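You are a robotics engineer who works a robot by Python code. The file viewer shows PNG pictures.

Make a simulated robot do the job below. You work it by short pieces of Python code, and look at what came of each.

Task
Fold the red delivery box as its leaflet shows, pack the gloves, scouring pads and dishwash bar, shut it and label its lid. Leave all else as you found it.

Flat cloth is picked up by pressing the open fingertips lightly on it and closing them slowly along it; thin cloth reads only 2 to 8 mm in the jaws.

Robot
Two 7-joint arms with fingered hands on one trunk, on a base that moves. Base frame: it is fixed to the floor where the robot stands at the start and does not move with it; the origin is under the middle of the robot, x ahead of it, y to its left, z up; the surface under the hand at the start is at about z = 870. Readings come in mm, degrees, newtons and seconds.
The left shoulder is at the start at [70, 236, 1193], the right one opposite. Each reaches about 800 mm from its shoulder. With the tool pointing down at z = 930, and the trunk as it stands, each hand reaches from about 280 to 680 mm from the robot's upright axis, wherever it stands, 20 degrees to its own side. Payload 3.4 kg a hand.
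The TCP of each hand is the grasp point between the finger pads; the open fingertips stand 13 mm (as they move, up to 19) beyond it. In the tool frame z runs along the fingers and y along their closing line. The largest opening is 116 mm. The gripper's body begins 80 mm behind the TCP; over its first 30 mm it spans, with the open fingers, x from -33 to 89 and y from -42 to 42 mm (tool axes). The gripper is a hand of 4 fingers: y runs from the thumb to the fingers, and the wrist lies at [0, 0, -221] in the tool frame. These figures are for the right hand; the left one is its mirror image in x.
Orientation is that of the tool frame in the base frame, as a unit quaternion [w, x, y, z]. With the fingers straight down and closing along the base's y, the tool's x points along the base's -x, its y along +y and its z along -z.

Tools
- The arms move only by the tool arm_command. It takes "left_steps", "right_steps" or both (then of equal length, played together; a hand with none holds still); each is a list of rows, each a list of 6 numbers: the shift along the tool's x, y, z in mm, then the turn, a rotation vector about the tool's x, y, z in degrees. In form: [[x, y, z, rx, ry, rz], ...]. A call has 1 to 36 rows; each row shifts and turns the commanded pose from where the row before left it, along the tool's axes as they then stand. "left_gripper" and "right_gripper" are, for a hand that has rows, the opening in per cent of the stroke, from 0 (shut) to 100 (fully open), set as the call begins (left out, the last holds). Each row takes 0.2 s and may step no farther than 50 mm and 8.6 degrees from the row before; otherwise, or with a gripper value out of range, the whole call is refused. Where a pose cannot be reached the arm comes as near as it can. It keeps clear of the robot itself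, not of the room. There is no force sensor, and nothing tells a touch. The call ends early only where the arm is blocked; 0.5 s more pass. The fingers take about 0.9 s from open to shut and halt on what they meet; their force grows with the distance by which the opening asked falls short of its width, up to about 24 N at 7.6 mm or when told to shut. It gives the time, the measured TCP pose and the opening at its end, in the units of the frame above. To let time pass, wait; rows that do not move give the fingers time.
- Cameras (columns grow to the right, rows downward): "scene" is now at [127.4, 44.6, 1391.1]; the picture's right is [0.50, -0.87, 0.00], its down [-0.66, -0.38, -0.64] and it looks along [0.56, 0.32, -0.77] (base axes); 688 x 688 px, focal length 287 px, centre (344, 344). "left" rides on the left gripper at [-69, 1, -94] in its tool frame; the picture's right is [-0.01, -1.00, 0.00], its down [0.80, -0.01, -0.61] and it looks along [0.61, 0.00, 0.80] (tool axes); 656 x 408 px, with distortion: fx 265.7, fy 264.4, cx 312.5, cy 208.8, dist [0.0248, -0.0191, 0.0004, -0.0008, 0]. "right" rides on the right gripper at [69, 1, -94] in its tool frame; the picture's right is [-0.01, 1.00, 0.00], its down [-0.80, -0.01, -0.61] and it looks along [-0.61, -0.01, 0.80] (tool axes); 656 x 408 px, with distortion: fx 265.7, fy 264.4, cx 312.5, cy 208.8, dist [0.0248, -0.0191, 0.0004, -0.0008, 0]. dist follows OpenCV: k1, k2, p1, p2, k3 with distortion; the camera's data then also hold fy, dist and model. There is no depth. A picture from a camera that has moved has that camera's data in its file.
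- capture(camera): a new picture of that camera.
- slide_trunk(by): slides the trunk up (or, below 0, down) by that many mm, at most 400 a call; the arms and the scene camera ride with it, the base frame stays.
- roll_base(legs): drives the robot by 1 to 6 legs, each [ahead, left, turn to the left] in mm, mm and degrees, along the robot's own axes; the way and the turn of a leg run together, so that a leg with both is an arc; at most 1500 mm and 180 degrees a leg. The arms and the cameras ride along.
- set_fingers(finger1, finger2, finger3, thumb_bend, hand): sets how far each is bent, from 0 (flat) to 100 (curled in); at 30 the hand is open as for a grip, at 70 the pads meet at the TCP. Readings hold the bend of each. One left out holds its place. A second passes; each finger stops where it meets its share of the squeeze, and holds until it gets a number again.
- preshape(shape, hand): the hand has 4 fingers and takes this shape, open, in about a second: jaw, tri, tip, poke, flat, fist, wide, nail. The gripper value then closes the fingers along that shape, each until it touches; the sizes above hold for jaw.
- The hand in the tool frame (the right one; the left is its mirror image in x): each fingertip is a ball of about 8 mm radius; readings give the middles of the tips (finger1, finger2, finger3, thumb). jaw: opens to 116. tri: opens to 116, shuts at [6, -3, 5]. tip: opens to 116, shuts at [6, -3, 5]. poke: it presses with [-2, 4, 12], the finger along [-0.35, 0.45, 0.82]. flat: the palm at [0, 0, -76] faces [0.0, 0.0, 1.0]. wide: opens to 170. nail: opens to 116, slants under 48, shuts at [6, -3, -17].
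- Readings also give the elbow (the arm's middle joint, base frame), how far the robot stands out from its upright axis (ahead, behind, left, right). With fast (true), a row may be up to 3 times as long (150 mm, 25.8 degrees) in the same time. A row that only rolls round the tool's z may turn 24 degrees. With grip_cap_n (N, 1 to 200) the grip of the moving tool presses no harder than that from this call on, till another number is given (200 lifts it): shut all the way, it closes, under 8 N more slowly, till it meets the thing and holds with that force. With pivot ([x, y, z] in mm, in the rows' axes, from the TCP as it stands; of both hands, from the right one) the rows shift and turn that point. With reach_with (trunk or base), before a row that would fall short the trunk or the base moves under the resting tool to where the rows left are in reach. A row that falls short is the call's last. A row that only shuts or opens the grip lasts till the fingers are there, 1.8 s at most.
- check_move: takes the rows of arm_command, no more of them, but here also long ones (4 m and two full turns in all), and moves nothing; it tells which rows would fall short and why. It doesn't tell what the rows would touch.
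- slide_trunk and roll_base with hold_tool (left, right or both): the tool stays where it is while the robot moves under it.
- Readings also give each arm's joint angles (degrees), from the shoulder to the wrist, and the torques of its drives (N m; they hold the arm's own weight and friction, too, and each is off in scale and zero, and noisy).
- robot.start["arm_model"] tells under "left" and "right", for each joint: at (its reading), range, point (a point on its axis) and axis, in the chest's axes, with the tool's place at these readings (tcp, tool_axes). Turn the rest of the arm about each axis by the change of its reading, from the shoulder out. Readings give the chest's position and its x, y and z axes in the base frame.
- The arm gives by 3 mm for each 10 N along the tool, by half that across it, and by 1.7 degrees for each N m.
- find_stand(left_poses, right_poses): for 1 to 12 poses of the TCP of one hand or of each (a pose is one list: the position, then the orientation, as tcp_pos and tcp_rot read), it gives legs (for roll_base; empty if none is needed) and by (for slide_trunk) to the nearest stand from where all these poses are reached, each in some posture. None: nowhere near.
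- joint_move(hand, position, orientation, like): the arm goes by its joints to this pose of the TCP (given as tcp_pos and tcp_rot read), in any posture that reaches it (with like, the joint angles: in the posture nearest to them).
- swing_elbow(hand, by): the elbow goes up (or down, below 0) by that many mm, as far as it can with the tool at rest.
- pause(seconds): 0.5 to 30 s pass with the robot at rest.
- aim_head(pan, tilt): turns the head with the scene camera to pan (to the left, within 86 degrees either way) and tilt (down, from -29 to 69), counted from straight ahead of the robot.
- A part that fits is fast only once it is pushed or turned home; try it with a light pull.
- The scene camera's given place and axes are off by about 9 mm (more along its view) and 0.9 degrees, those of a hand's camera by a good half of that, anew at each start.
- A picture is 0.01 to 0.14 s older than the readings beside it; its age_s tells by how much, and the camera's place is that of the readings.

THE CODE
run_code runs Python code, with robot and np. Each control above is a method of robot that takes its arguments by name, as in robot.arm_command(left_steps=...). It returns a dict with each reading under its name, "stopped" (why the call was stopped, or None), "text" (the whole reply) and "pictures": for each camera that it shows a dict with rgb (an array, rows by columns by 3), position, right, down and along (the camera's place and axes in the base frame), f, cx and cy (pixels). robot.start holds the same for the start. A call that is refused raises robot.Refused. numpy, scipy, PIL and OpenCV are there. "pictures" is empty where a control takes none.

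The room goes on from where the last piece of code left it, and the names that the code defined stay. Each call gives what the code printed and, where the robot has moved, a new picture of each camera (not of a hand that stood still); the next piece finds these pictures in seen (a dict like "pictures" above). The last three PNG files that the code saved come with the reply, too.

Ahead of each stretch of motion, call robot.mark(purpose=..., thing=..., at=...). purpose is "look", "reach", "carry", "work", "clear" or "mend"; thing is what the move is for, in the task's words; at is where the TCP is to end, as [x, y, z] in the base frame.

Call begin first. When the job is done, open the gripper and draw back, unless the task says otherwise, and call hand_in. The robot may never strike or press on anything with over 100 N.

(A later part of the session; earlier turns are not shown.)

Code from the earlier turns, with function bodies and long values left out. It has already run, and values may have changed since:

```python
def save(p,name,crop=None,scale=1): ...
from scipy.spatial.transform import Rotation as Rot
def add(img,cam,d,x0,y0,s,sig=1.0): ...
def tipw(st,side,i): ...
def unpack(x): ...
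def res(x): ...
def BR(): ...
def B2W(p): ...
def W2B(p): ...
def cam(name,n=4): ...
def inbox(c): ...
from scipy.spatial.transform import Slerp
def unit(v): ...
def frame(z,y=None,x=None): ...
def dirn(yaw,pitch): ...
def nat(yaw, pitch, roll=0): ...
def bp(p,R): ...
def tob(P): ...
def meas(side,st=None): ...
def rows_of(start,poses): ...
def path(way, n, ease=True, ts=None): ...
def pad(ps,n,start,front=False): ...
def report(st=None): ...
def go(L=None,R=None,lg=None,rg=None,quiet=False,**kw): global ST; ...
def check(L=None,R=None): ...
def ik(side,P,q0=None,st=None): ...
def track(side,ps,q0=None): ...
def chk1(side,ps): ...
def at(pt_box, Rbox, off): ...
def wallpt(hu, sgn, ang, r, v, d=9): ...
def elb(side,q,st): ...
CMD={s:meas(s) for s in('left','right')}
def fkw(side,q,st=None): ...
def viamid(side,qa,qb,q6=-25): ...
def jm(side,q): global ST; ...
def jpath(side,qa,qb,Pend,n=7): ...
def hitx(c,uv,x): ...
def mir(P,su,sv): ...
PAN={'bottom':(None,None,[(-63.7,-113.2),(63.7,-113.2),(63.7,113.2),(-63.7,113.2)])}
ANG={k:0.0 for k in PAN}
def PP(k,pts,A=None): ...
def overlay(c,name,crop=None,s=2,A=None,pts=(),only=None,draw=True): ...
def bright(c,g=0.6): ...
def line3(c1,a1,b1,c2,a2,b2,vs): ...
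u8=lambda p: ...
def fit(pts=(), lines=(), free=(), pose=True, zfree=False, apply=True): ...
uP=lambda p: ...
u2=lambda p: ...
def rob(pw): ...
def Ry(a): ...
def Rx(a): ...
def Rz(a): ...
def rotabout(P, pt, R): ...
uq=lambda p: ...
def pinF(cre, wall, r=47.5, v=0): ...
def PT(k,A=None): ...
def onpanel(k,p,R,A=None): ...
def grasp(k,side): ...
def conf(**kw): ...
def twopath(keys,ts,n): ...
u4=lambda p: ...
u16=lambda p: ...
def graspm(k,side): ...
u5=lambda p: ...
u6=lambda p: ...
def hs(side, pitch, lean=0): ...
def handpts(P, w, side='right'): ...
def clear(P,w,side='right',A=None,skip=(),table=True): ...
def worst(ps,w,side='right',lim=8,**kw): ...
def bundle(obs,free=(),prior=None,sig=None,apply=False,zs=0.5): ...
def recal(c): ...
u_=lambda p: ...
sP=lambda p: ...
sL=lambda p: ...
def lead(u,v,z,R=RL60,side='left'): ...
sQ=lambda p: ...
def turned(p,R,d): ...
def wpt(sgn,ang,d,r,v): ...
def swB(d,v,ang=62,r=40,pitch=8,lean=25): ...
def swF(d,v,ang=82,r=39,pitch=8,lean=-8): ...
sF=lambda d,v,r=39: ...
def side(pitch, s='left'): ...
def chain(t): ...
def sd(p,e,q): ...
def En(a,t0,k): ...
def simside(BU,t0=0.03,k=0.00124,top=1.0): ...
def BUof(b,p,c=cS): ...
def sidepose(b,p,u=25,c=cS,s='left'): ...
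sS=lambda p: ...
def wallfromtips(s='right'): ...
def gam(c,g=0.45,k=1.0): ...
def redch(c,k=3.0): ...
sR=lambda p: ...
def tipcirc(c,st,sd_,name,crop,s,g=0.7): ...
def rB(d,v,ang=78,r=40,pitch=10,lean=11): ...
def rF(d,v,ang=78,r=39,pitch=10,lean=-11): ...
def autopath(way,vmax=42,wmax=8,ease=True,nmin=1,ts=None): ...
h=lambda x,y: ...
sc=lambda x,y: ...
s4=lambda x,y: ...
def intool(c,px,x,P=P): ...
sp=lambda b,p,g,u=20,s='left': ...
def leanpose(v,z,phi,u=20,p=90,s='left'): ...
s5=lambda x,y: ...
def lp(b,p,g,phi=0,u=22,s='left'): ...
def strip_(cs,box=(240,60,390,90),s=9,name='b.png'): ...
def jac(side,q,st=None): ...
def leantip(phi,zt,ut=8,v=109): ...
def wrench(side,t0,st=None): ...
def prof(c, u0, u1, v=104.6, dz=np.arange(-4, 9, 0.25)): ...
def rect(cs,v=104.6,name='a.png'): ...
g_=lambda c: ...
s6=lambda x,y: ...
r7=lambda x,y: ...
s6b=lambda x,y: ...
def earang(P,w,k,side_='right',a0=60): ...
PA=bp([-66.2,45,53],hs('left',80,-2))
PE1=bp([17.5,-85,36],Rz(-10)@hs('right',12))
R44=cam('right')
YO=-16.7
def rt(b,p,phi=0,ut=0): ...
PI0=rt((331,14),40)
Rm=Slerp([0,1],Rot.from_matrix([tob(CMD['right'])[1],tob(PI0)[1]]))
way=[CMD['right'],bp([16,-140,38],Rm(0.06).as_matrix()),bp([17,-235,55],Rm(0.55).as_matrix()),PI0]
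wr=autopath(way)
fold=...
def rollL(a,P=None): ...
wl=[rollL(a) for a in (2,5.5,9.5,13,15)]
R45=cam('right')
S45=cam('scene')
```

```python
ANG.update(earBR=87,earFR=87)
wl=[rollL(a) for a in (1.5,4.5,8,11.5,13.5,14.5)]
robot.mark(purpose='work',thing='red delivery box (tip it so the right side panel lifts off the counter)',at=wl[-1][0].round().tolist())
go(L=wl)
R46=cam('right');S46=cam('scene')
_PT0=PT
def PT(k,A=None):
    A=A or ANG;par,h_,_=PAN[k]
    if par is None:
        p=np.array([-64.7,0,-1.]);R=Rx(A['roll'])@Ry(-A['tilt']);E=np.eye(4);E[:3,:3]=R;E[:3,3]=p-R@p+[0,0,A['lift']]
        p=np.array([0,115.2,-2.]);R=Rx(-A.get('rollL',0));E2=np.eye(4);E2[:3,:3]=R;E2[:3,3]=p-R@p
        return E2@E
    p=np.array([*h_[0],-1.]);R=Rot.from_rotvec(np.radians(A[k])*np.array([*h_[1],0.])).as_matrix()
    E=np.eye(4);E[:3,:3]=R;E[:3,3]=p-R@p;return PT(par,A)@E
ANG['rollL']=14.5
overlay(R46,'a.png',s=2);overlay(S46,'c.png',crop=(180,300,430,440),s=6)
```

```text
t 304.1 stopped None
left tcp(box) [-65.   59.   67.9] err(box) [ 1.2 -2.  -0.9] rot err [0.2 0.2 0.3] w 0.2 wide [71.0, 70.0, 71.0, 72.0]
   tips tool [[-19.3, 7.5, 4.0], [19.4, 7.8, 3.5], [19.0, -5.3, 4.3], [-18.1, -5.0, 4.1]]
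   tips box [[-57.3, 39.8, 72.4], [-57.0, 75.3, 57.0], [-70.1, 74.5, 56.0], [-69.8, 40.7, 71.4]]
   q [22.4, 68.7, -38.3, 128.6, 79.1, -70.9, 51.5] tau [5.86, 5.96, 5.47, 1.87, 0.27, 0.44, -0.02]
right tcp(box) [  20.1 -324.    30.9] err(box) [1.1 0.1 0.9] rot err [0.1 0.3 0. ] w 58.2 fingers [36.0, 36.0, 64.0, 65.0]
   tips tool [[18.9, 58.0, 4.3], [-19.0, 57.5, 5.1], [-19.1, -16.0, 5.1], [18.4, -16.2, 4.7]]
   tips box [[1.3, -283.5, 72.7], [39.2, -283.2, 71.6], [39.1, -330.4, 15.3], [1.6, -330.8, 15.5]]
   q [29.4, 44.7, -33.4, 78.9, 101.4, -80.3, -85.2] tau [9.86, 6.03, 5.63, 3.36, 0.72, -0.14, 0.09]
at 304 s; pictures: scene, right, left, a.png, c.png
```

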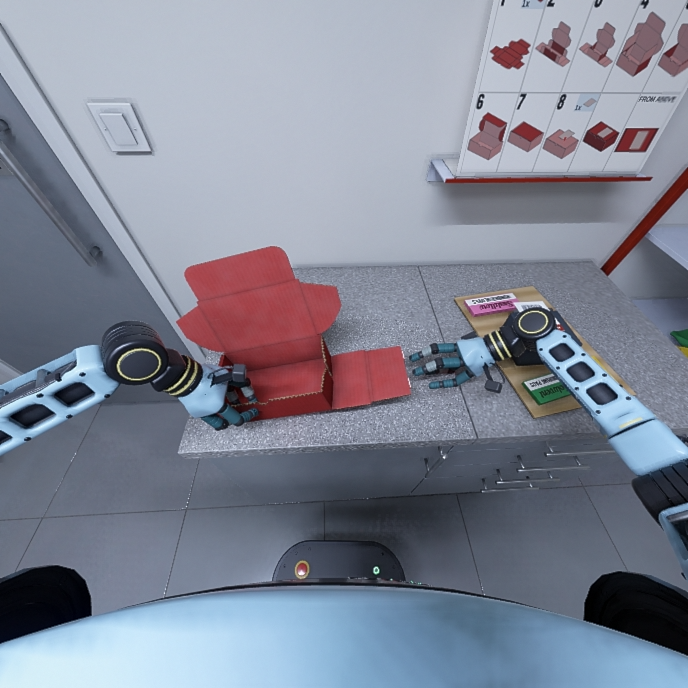

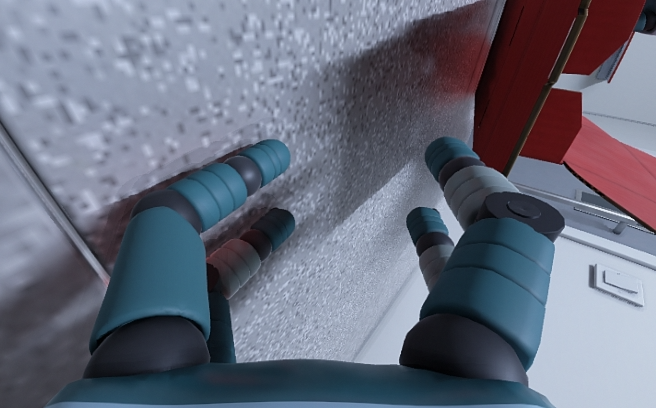

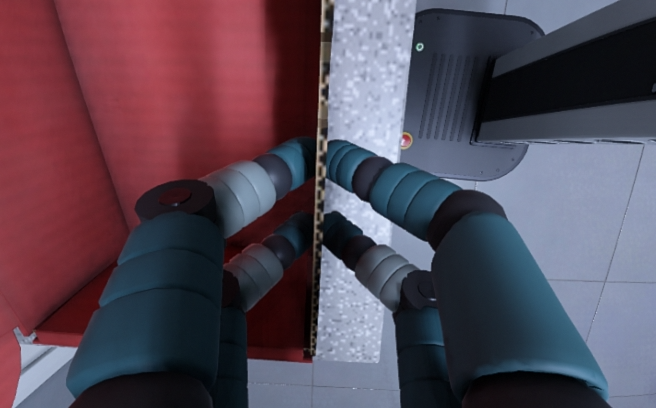

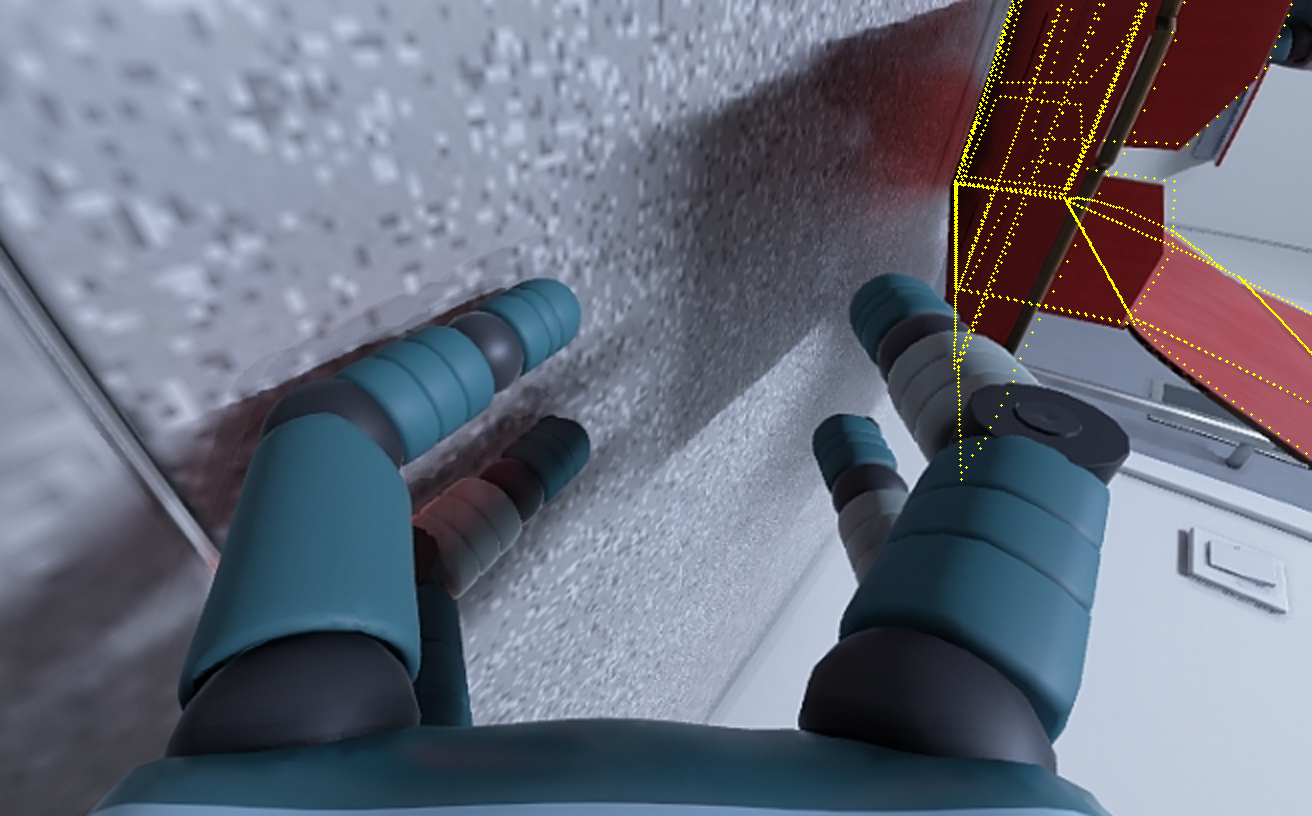

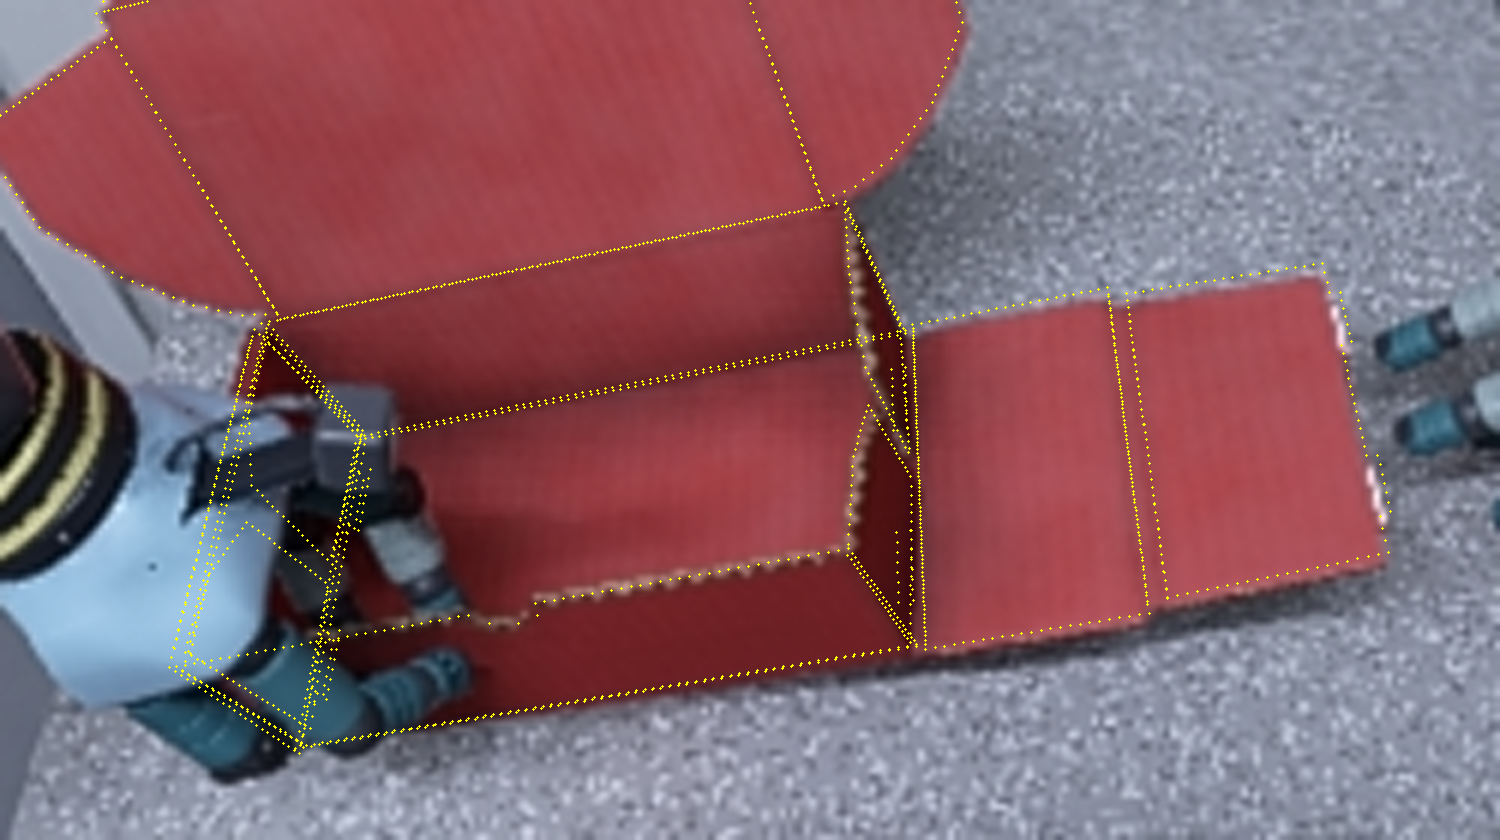

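```python
w1=autopath([CMD['right'],rt((276,12.5),40)],vmax=22,ease=False)
w2=autopath([w1[-1],rt((250,23),38),rt((205,42),32),rt((162,47),28),rt((132,45),35),rt((126,43),56,0,2)],vmax=14,wmax=5)
PA2=bp([-66.2,45,52.5],hs('left',80,-2))
wl=[CMD['left']]*len(w1)+[rollL(a,PA2) for a in (13,10.5,7.5,4.5,2,0.6,0)]
print(len(w1),len(w2),chk1('right',w1+w2))
robot.mark(purpose='work',thing='red delivery box (raise the right side wall, fold its inner wall over)',at=w2[-1][0].round().tolist())
go(L=wl,R=w1+w2)
R47=cam('right');S47=cam('scene')
ANG.update(rollL=0,outR=90,stripR=45,inR=45,earBR=90,earFR=90)
overlay(R47,'a.png',s=2);overlay(S47,'c.png',crop=(180,300,430,440),s=6)
```

```text
3 22 every row is in reach
t 309.6 stopped None
left tcp(box) [-66.6  45.6  52.1] err(box) [-0.4  0.6 -0.4] rot err [0.  0.2 0.7] w 0.2 wide [71.0, 71.0, 71.0, 72.0]
   tips tool [[-19.3, 7.5, 4.0], [18.9, 6.5, 3.9], [19.0, -5.3, 4.3], [-18.1, -5.0, 4.1]]
   tips box [[-58.9, 26.0, 51.7], [-60.1, 63.6, 45.2], [-71.9, 63.5, 44.4], [-71.4, 27.0, 51.0]]
   q [31.7, 55.0, -48.3, 127.7, 63.0, -89.6, 62.9] tau [6.88, 3.24, 5.17, 3.05, 0.32, 0.44, -0.21]
right tcp(box) [  20.2 -113.6   56.9] err(box) [-0.8  1.4  0.4] rot err [0.1 0.1 0. ] w 61.5 fingers [34.0, 35.0, 64.0, 65.0]
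   tips tool [[19.1, 60.1, 2.5], [-18.6, 59.0, 4.6], [-19.1, -16.0, 5.1], [18.4, -16.2, 4.7]]
   tips box [[1.1, -62.4, 88.5], [38.8, -62.1, 86.1], [39.2, -124.0, 43.7], [1.7, -124.3, 44.0]]
   q [44.5, 24.1, -54.1, 91.8, 72.4, -76.3, -44.4] tau [10.88, 0.54, 4.9, 3.63, 0.29, 0.07, 0.11]
at 310 s; pictures: scene, right, left, a.png, c.png
```

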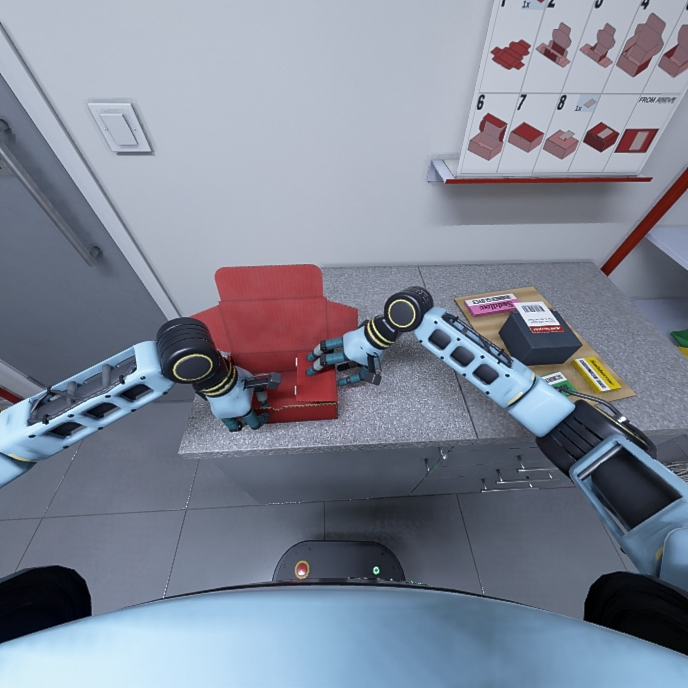

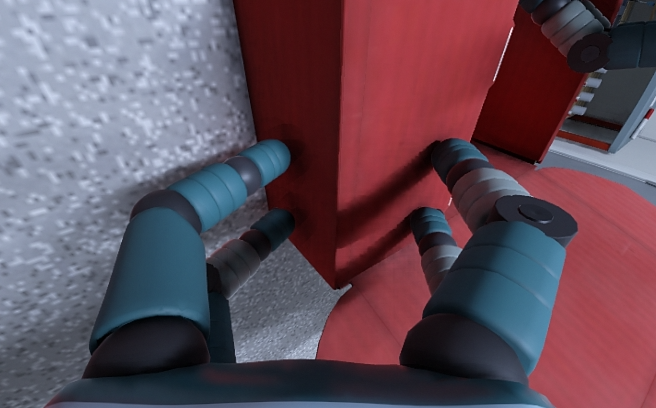

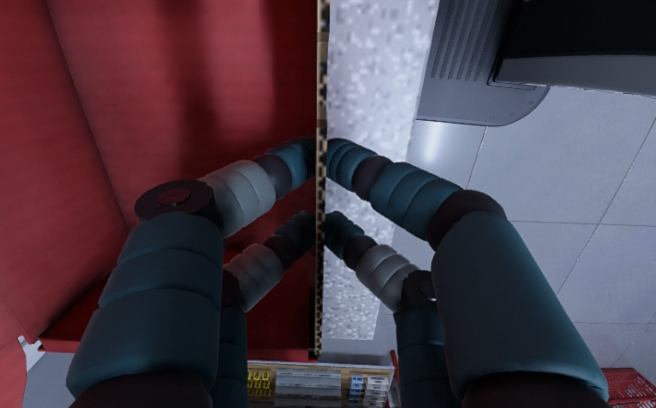

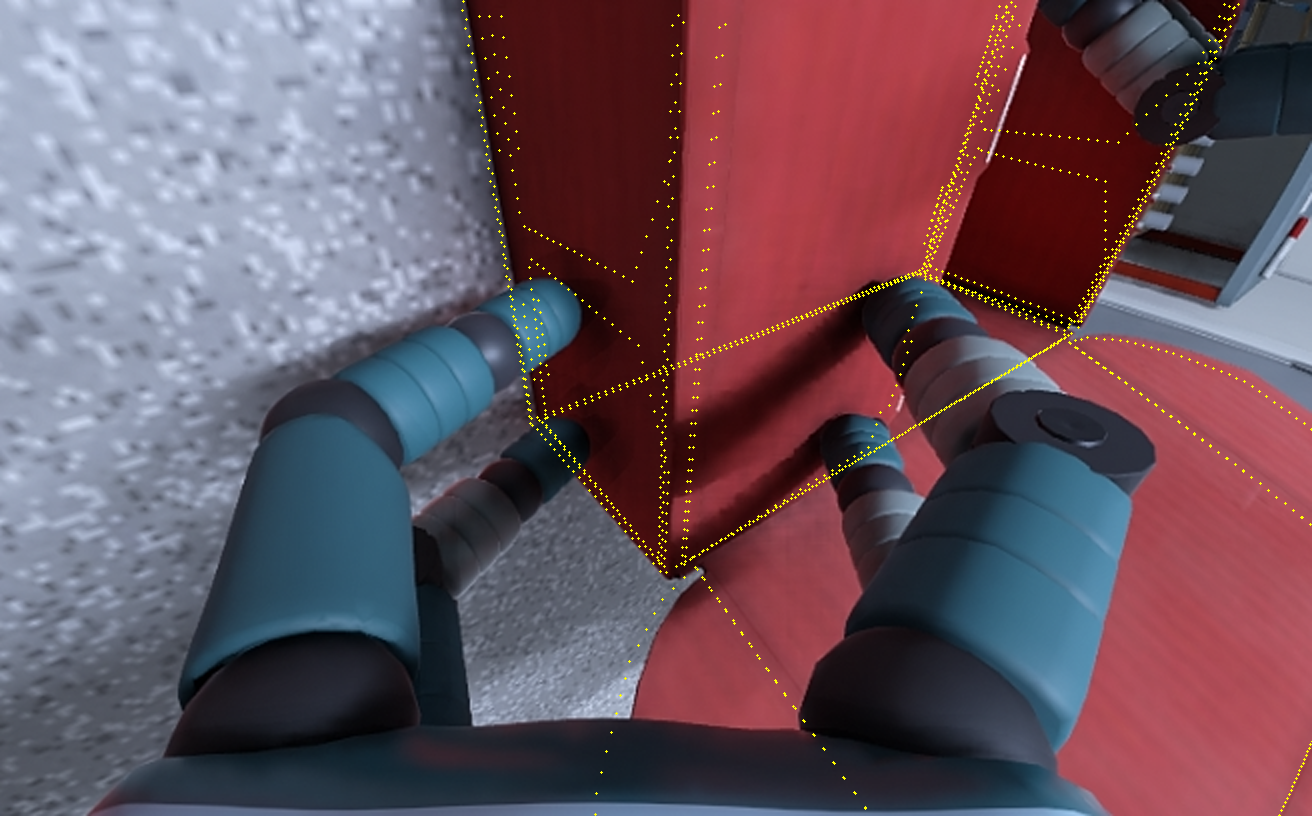

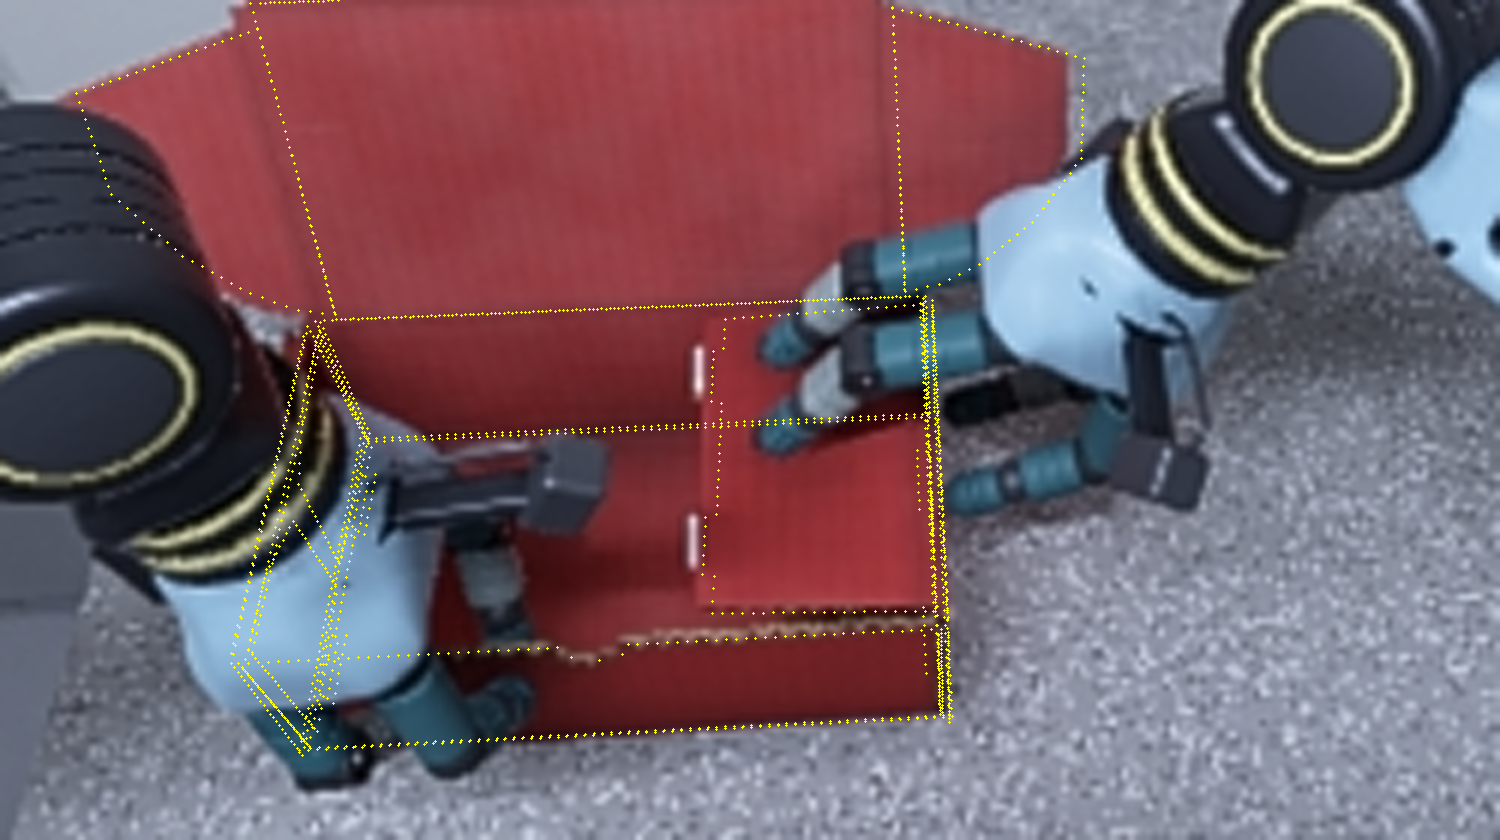

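```python
L47=cam('left')
save(g_(R47),'a.png',scale=2);save(g_(S47),'b.png',crop=(180,300,430,440),scale=6);overlay(L47,'c.png',s=2)
```

```text
at 310 s; pictures: a.png, b.png, c.png
```

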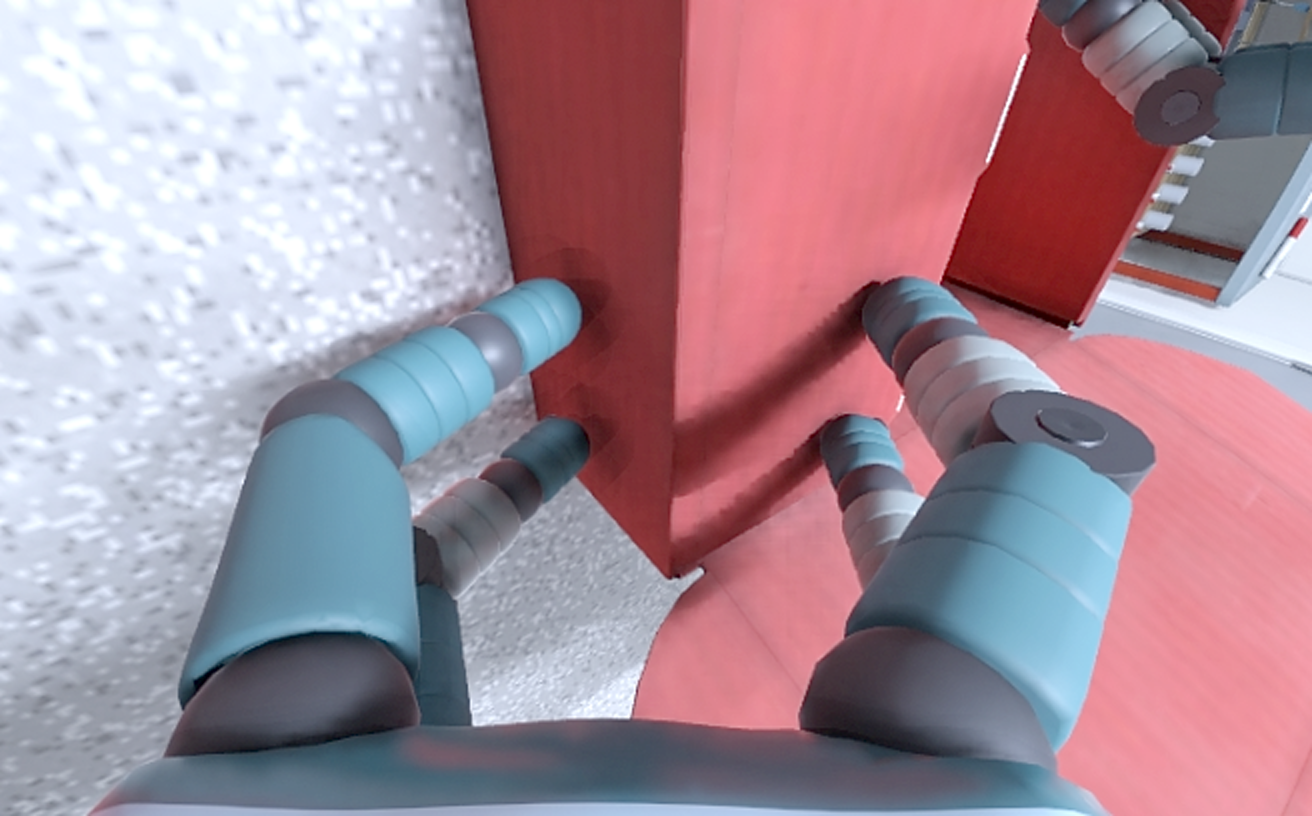

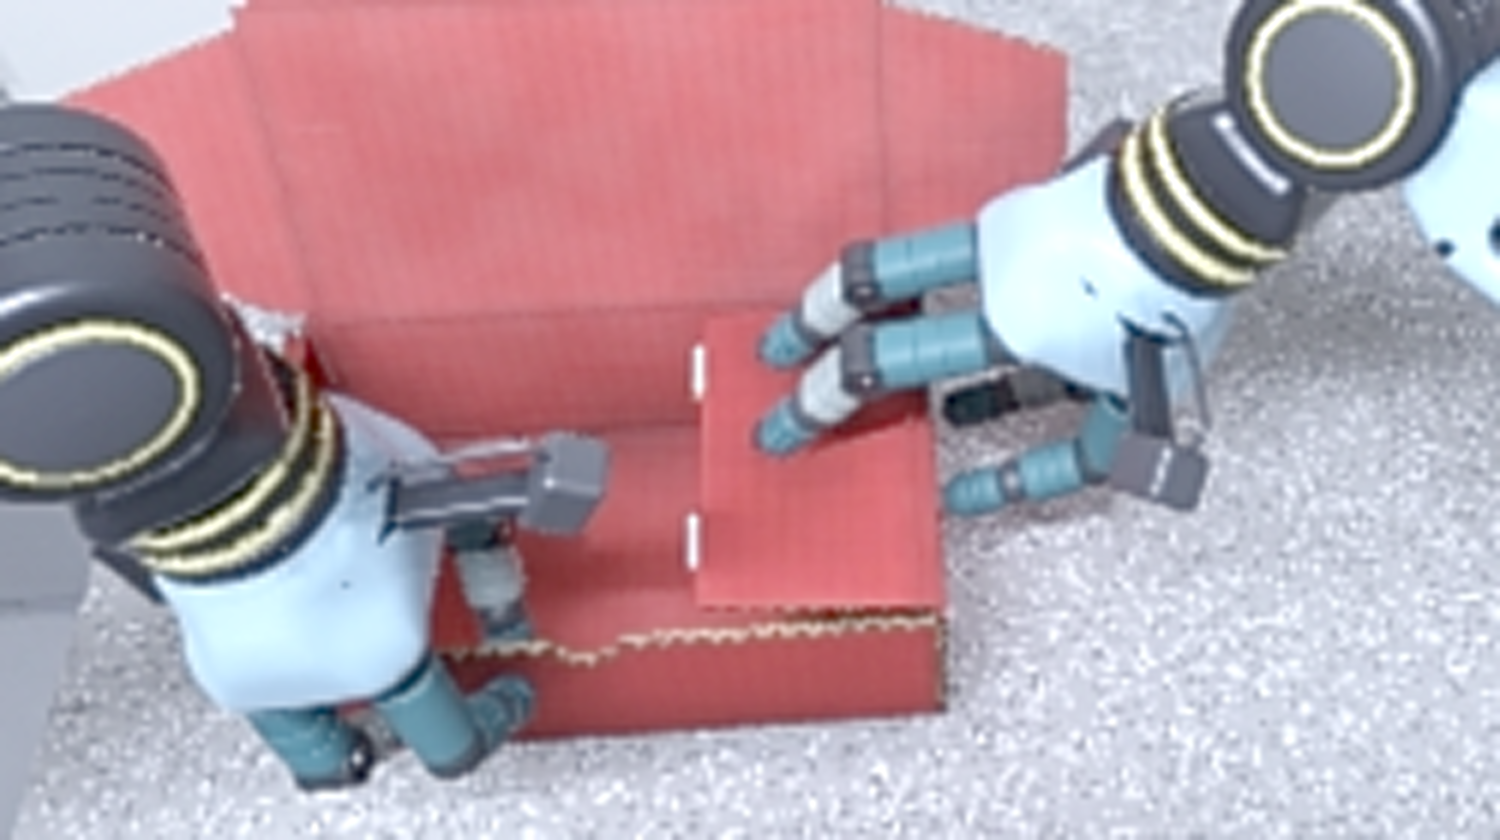

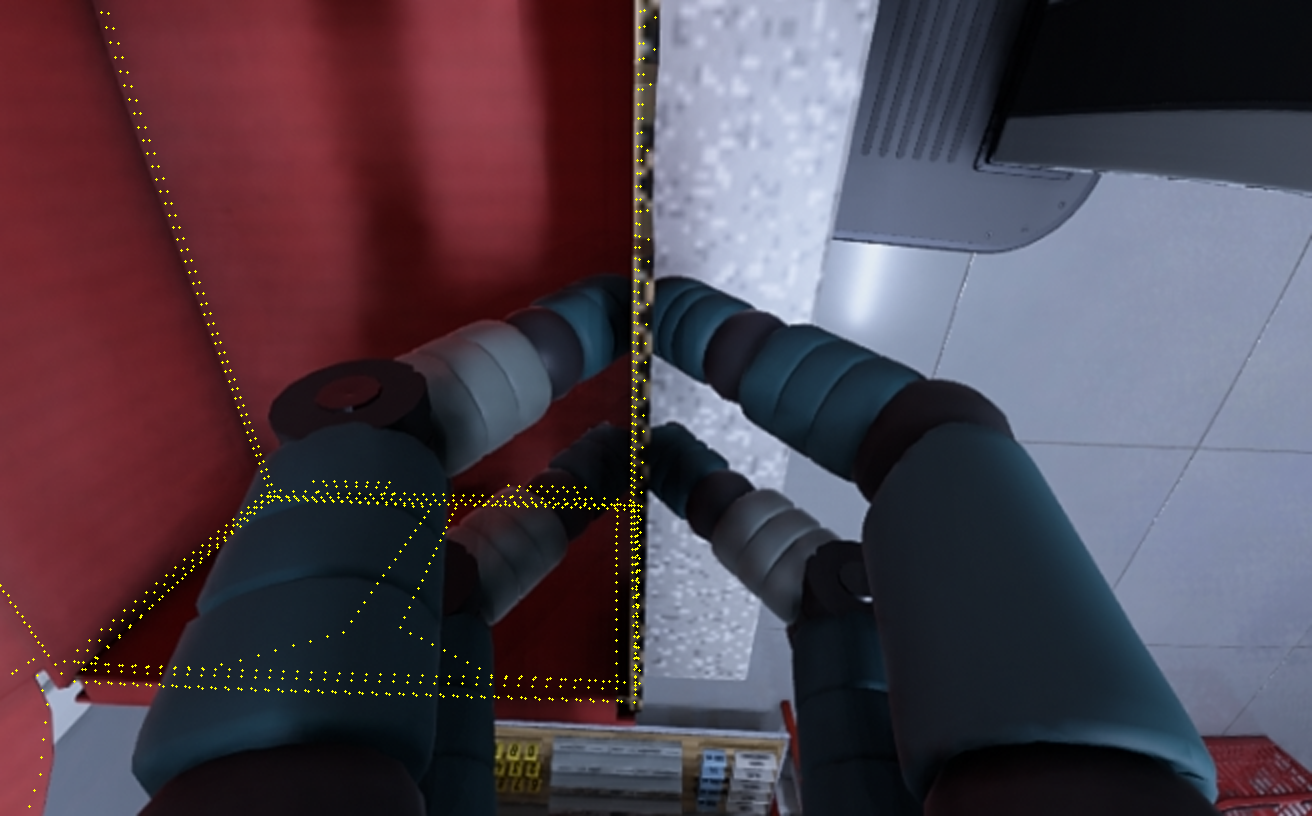

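```python
ANG.update(stripR=80,inR=10)
pts=[(S47,'lid',(262,102.5),s6b(235,10)),(S47,'wingR',(232,-166),s6b(1068,60)),(S47,'front',(-137.2,-110),s6b(936,620)),(S47,'outR',(-65.3,-113.2,-2),s6b(945,711)),
(S47,'inR',(-58,-264.4),s6b(696,605)),(S47,'inR',(58,-264.4),s6b(708,318)),
(R47,'outR',(65.3,-187,-2),h(669,578)),(R47,'inR',(-23,-268,-2),h(989,162)),(R47,'inR',(-44,-268,-2),h(1026,54)),(R47,'outL',(65.3,187,-1),h(1078,324)),(R47,'lid',(139.5,-102.5),h(704,570))]
lines=[(R47,'outR',(-65.3,-113.2,-2),(65.3,-113.2,-2),h(468,5)),(R47,'outR',(-65.3,-113.2,-2),(65.3,-113.2,-2),h(512,270)),(R47,'outR',(-65.3,-187,-2),(65.3,-187,-2),h(686,10)),(R47,'stripR',(-65.3,-193.5,-2),(65.3,-193.5,-2),h(738,60))]
fit(pts,lines,free=('rollL','outR','stripR','inR','back','lid'),apply=False)
```

```text
shift(box) [ 3.7  3.4 -0. ] turn 0.69 {'rollL': np.float64(-0.1), 'outR': np.float64(90.7), 'stripR': np.float64(75.9), 'inR': np.float64(12.0), 'back': np.float64(85.9), 'lid': np.float64(-9.9)}
 res [-0.7  0.   0.5 -0.6 -0.6 -0.8  0.3 -0.3  0.1 -0.1 -0.1 -0.8 -0.2 -0.7 -0.9  1.4  0.5 -2.2  1.2  2.4  0.3 -0.  -0.4 -0.   0.2 -0.1]
at 310 s; pictures: none, as the robot has not moved
```

```python
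lines2=lines+[(L47,'front',(-137.2,-110,-1),(-137.2,110,-1),h(645,200)),(L47,'front',(-137.2,-110,-1),(-137.2,110,-1),h(639,640)),(L47,'bottom',(63.7,-110),(63.7,110),h(97,10)),(L47,'bottom',(63.7,-110),(63.7,110),h(238,400))]
fit(pts,lines2,free=('rollL','outR','stripR','inR','back','lid','front'),apply=True)
overlay(R47,'a.png',s=2);overlay(L47,'c.png',s=2)
```

```text
shift(box) [ 3.3  3.4 -0. ] turn 0.81 {'rollL': np.float64(-0.1), 'outR': np.float64(90.8), 'stripR': np.float64(73.2), 'inR': np.float64(14.9), 'back': np.float64(85.5), 'lid': np.float64(-9.7), 'front': np.float64(86.7)}
 res [-0.8  0.1  0.4 -0.7 -0.5  0.1  0.3 -0.2  0.2  0.1 -0.2 -0.7 -0.  -1.2 -0.8  0.6  0.5 -3.2  1.6  1.6  0.3 -0.  -0.6  0.  -0.1 -0.1 -0.1  0.1 -2.5 -2.8]
{'o': array([562.3, 472.3, 870.2]), 'th': np.float64(-8.985922312778197)}
at 310 s; pictures: a.png, c.png
```

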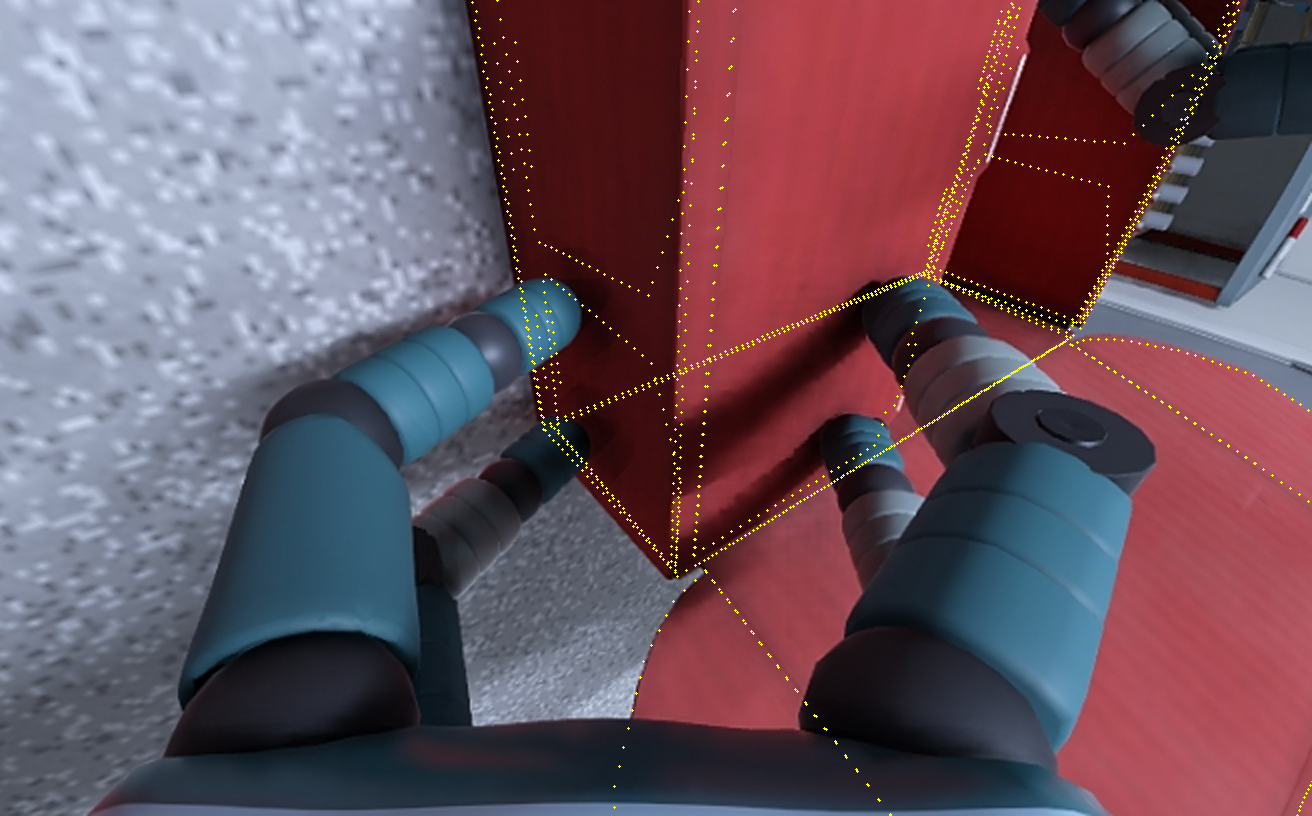

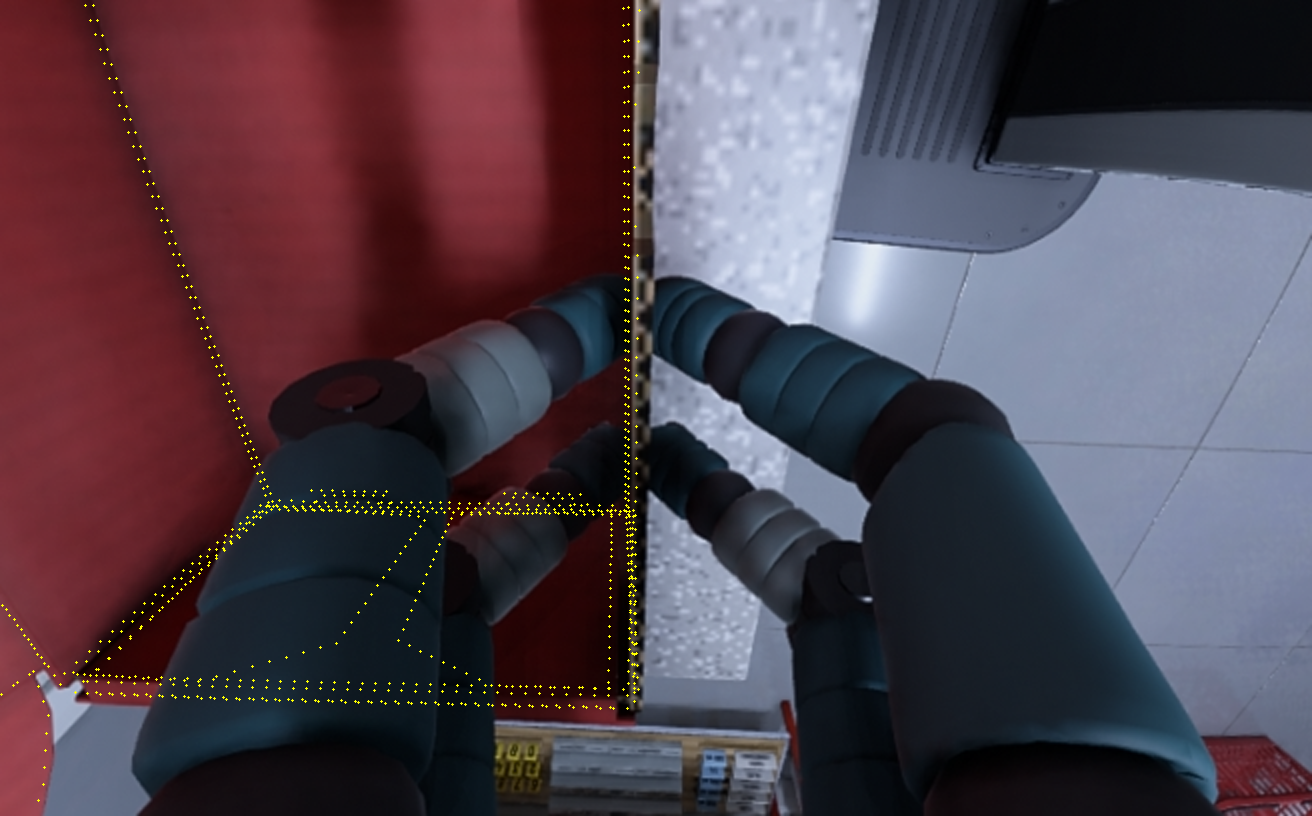

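```python
ANG['rollL']=0
w3=autopath([CMD['right'],rt((124.5,49),76,18,6),rt((123.8,57),90,53,10.5)],vmax=14,wmax=6)
print(len(w3),chk1('right',w3))
robot.mark(purpose='work',thing='red delivery box (fold the right inner wall down)',at=w3[-1][0].round().tolist())
go(R=w3)
R48=cam('right');S48=cam('scene')
ANG.update(stripR=90,inR=30)
overlay(R48,'a.png',s=2);overlay(S48,'c.png',crop=(180,300,430,440),s=6)
```

```text
13 every row is in reach
t 312.8 stopped None
left tcp(box) [-69.2  43.3  52.1] err(box) [-0.3  0.7 -0.4] rot err [0.  0.2 0.7] w 0.2 wide [70.0, 71.0, 71.0, 72.0]
   tips tool [[-18.9, 8.2, 4.2], [18.9, 6.5, 3.9], [19.0, -5.3, 4.3], [-18.1, -5.0, 4.1]]
   tips box [[-61.0, 23.9, 51.5], [-62.4, 61.2, 45.2], [-74.2, 61.2, 44.4], [-74.2, 24.7, 51.0]]
   q [31.8, 54.9, -48.3, 127.6, 63.1, -89.7, 62.9] tau [6.52, 2.57, 4.88, 3.54, 0.47, 0.71, -0.24]
right tcp(box) [  18.5 -105.1   75.8] err(box) [0.5 2.  0.6] rot err [-0.1 -0.  -0. ] w 54.4 fingers [39.0, 36.0, 64.0, 64.0]
   tips tool [[19.1, 52.9, 6.1], [-18.7, 58.0, 5.5], [-18.9, -17.1, 5.4], [20.4, -16.4, 5.6]]
   tips box [[11.9, -52.2, 56.8], [34.2, -47.1, 87.3], [34.1, -122.2, 87.7], [10.7, -121.5, 56.2]]
   q [49.7, 17.9, -87.0, 112.3, -2.2, -90.5, -5.9] tau [8.81, -2.67, 5.36, 3.67, -0.64, 0.31, 0.1]
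at 313 s; pictures: scene, right, a.png, c.png
```

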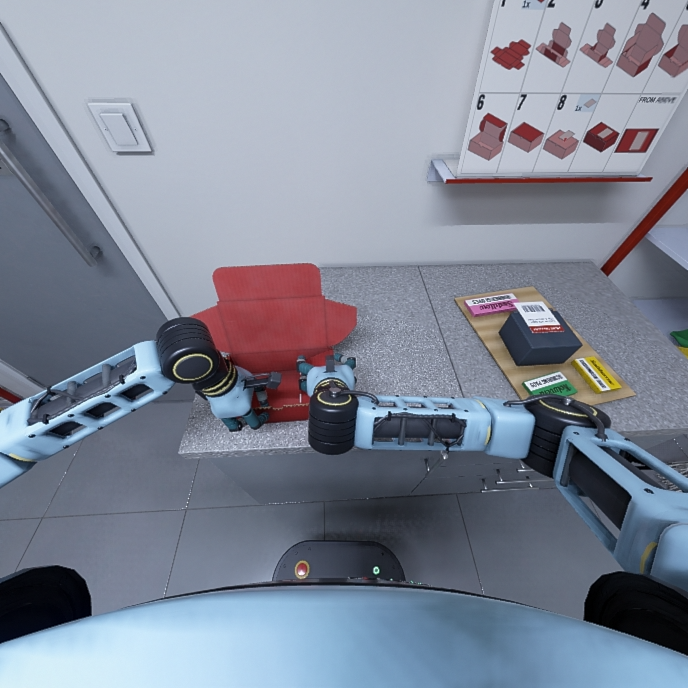

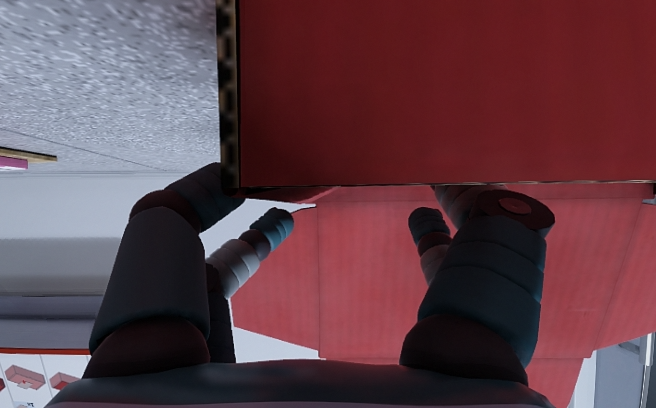

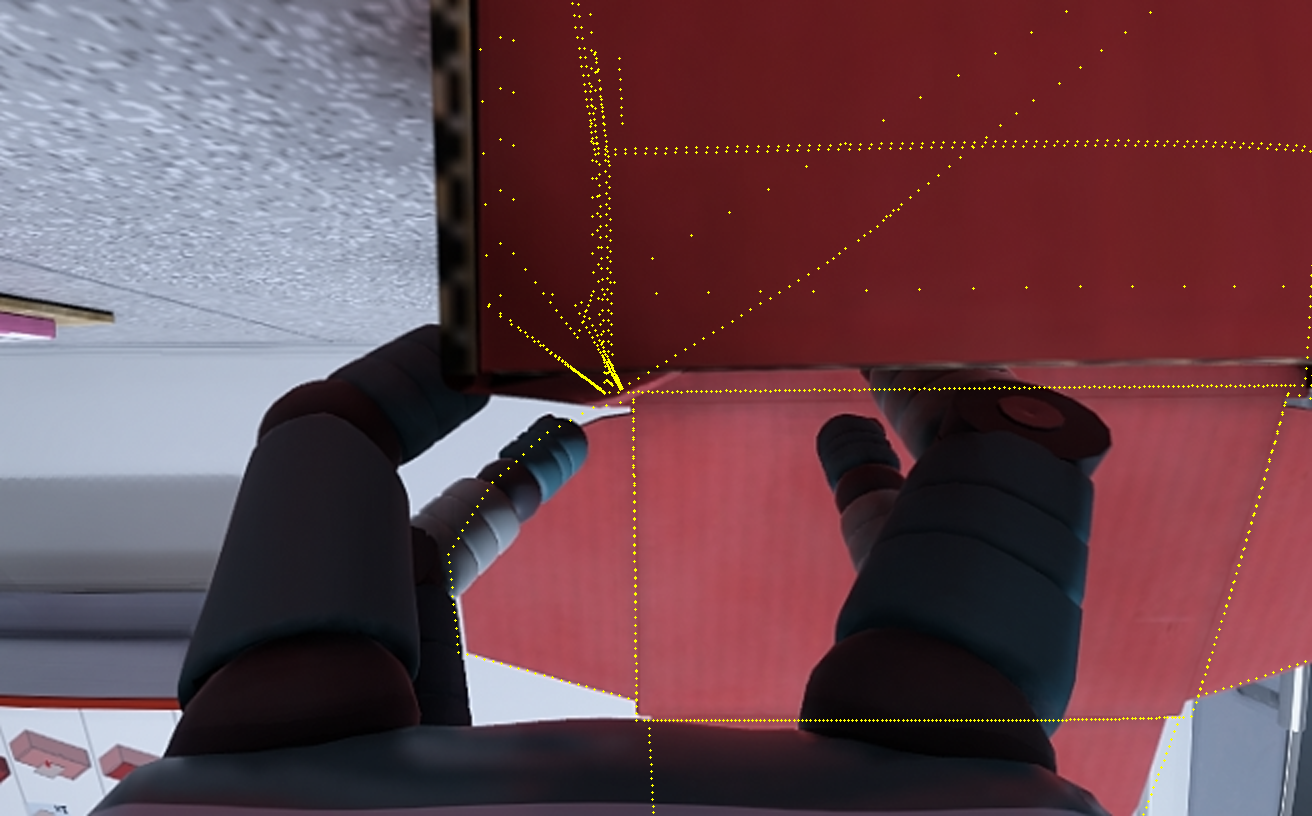

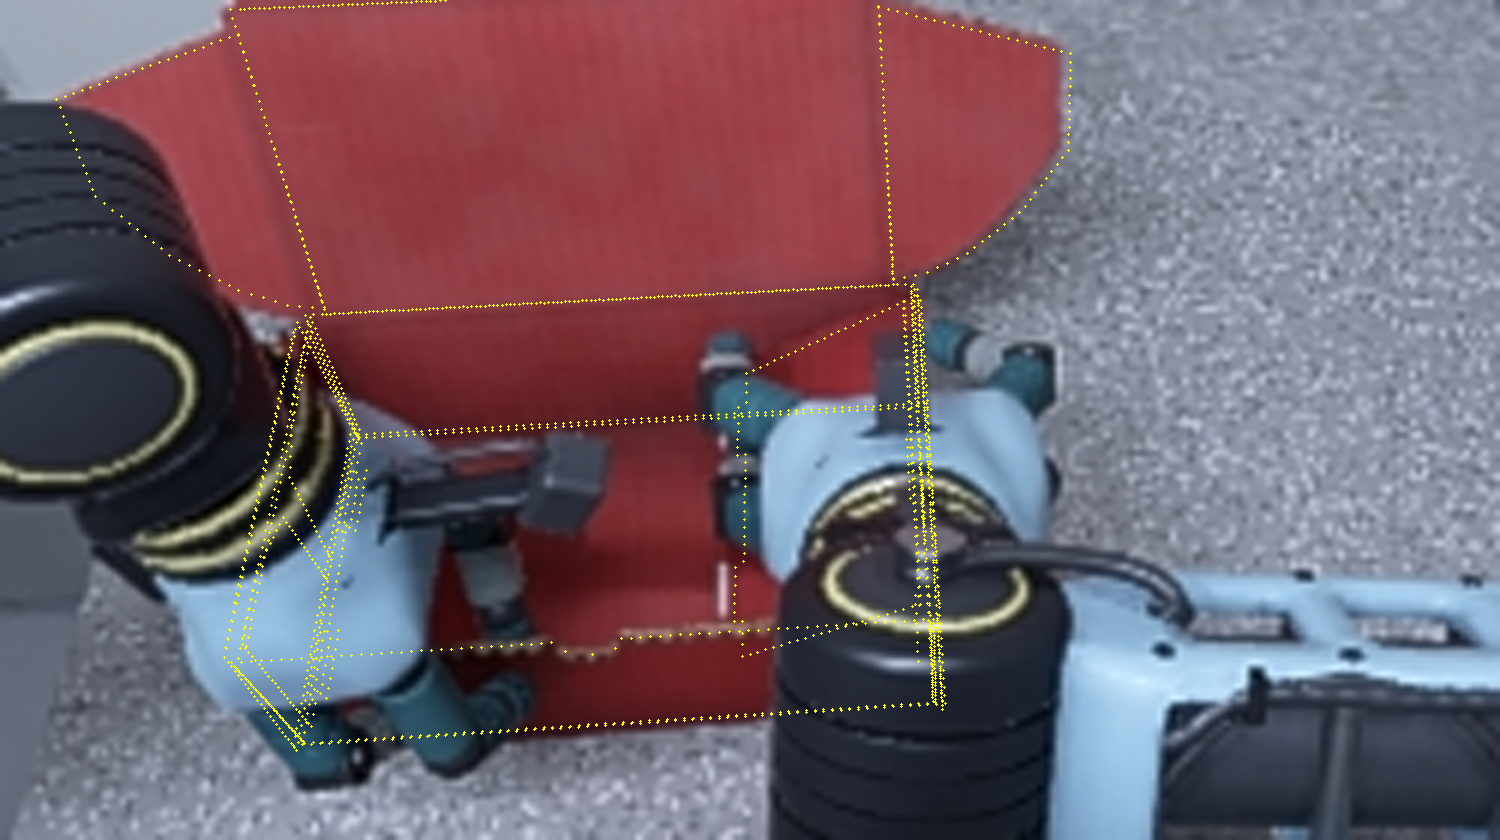

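```python
robot.mark(purpose='work',thing='red delivery box (press the right inner wall out against the ears)',at=CMD['right'][0].round().tolist())
ST=robot.set_fingers(finger1=74,finger3=73,hand='right');report()
R49=cam('right');S49=cam('scene')
save(g_(R49),'a.png',scale=2);save(g_(S49),'b.png',crop=(180,300,430,440),scale=6)
```

```text
t 314.3 stopped None
left tcp(box) [-69.4  43.3  51.9] err(box) [-0.5  0.8 -0.6] rot err [0.  0.2 0.7] w 0.2 wide [70.0, 71.0, 71.0, 72.0]
   tips tool [[-18.9, 7.2, 3.3], [18.9, 6.5, 3.9], [19.0, -5.3, 4.3], [-18.1, -5.0, 4.1]]
   tips box [[-62.2, 24.1, 52.1], [-62.6, 61.3, 45.0], [-74.4, 61.3, 44.2], [-74.4, 24.8, 50.8]]
   q [31.8, 54.9, -48.3, 127.6, 63.0, -89.7, 62.9] tau [7.83, 2.44, 5.04, 2.98, 0.28, 0.42, -0.17]
right tcp(box) [  17.7 -104.8   75.4] err(box) [-0.2  2.3  0.2] rot err [-0. -0.  0.] w 50.3 fingers [43.0, 36.0, 73.0, 64.0]
   tips tool [[19.4, 47.0, 6.3], [-18.7, 58.0, 5.5], [-19.0, -3.6, 2.5], [18.0, -18.0, 5.0]]
   tips box [[11.1, -57.8, 56.1], [33.4, -46.8, 87.0], [31.2, -108.4, 89.1], [10.9, -122.8, 58.0]]
   q [49.7, 17.8, -87.0, 112.3, -2.2, -90.6, -5.9] tau [8.23, -1.64, 5.16, 2.88, -0.39, -0.08, 0.01]
at 314 s; pictures: scene, right, a.png, b.png
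```

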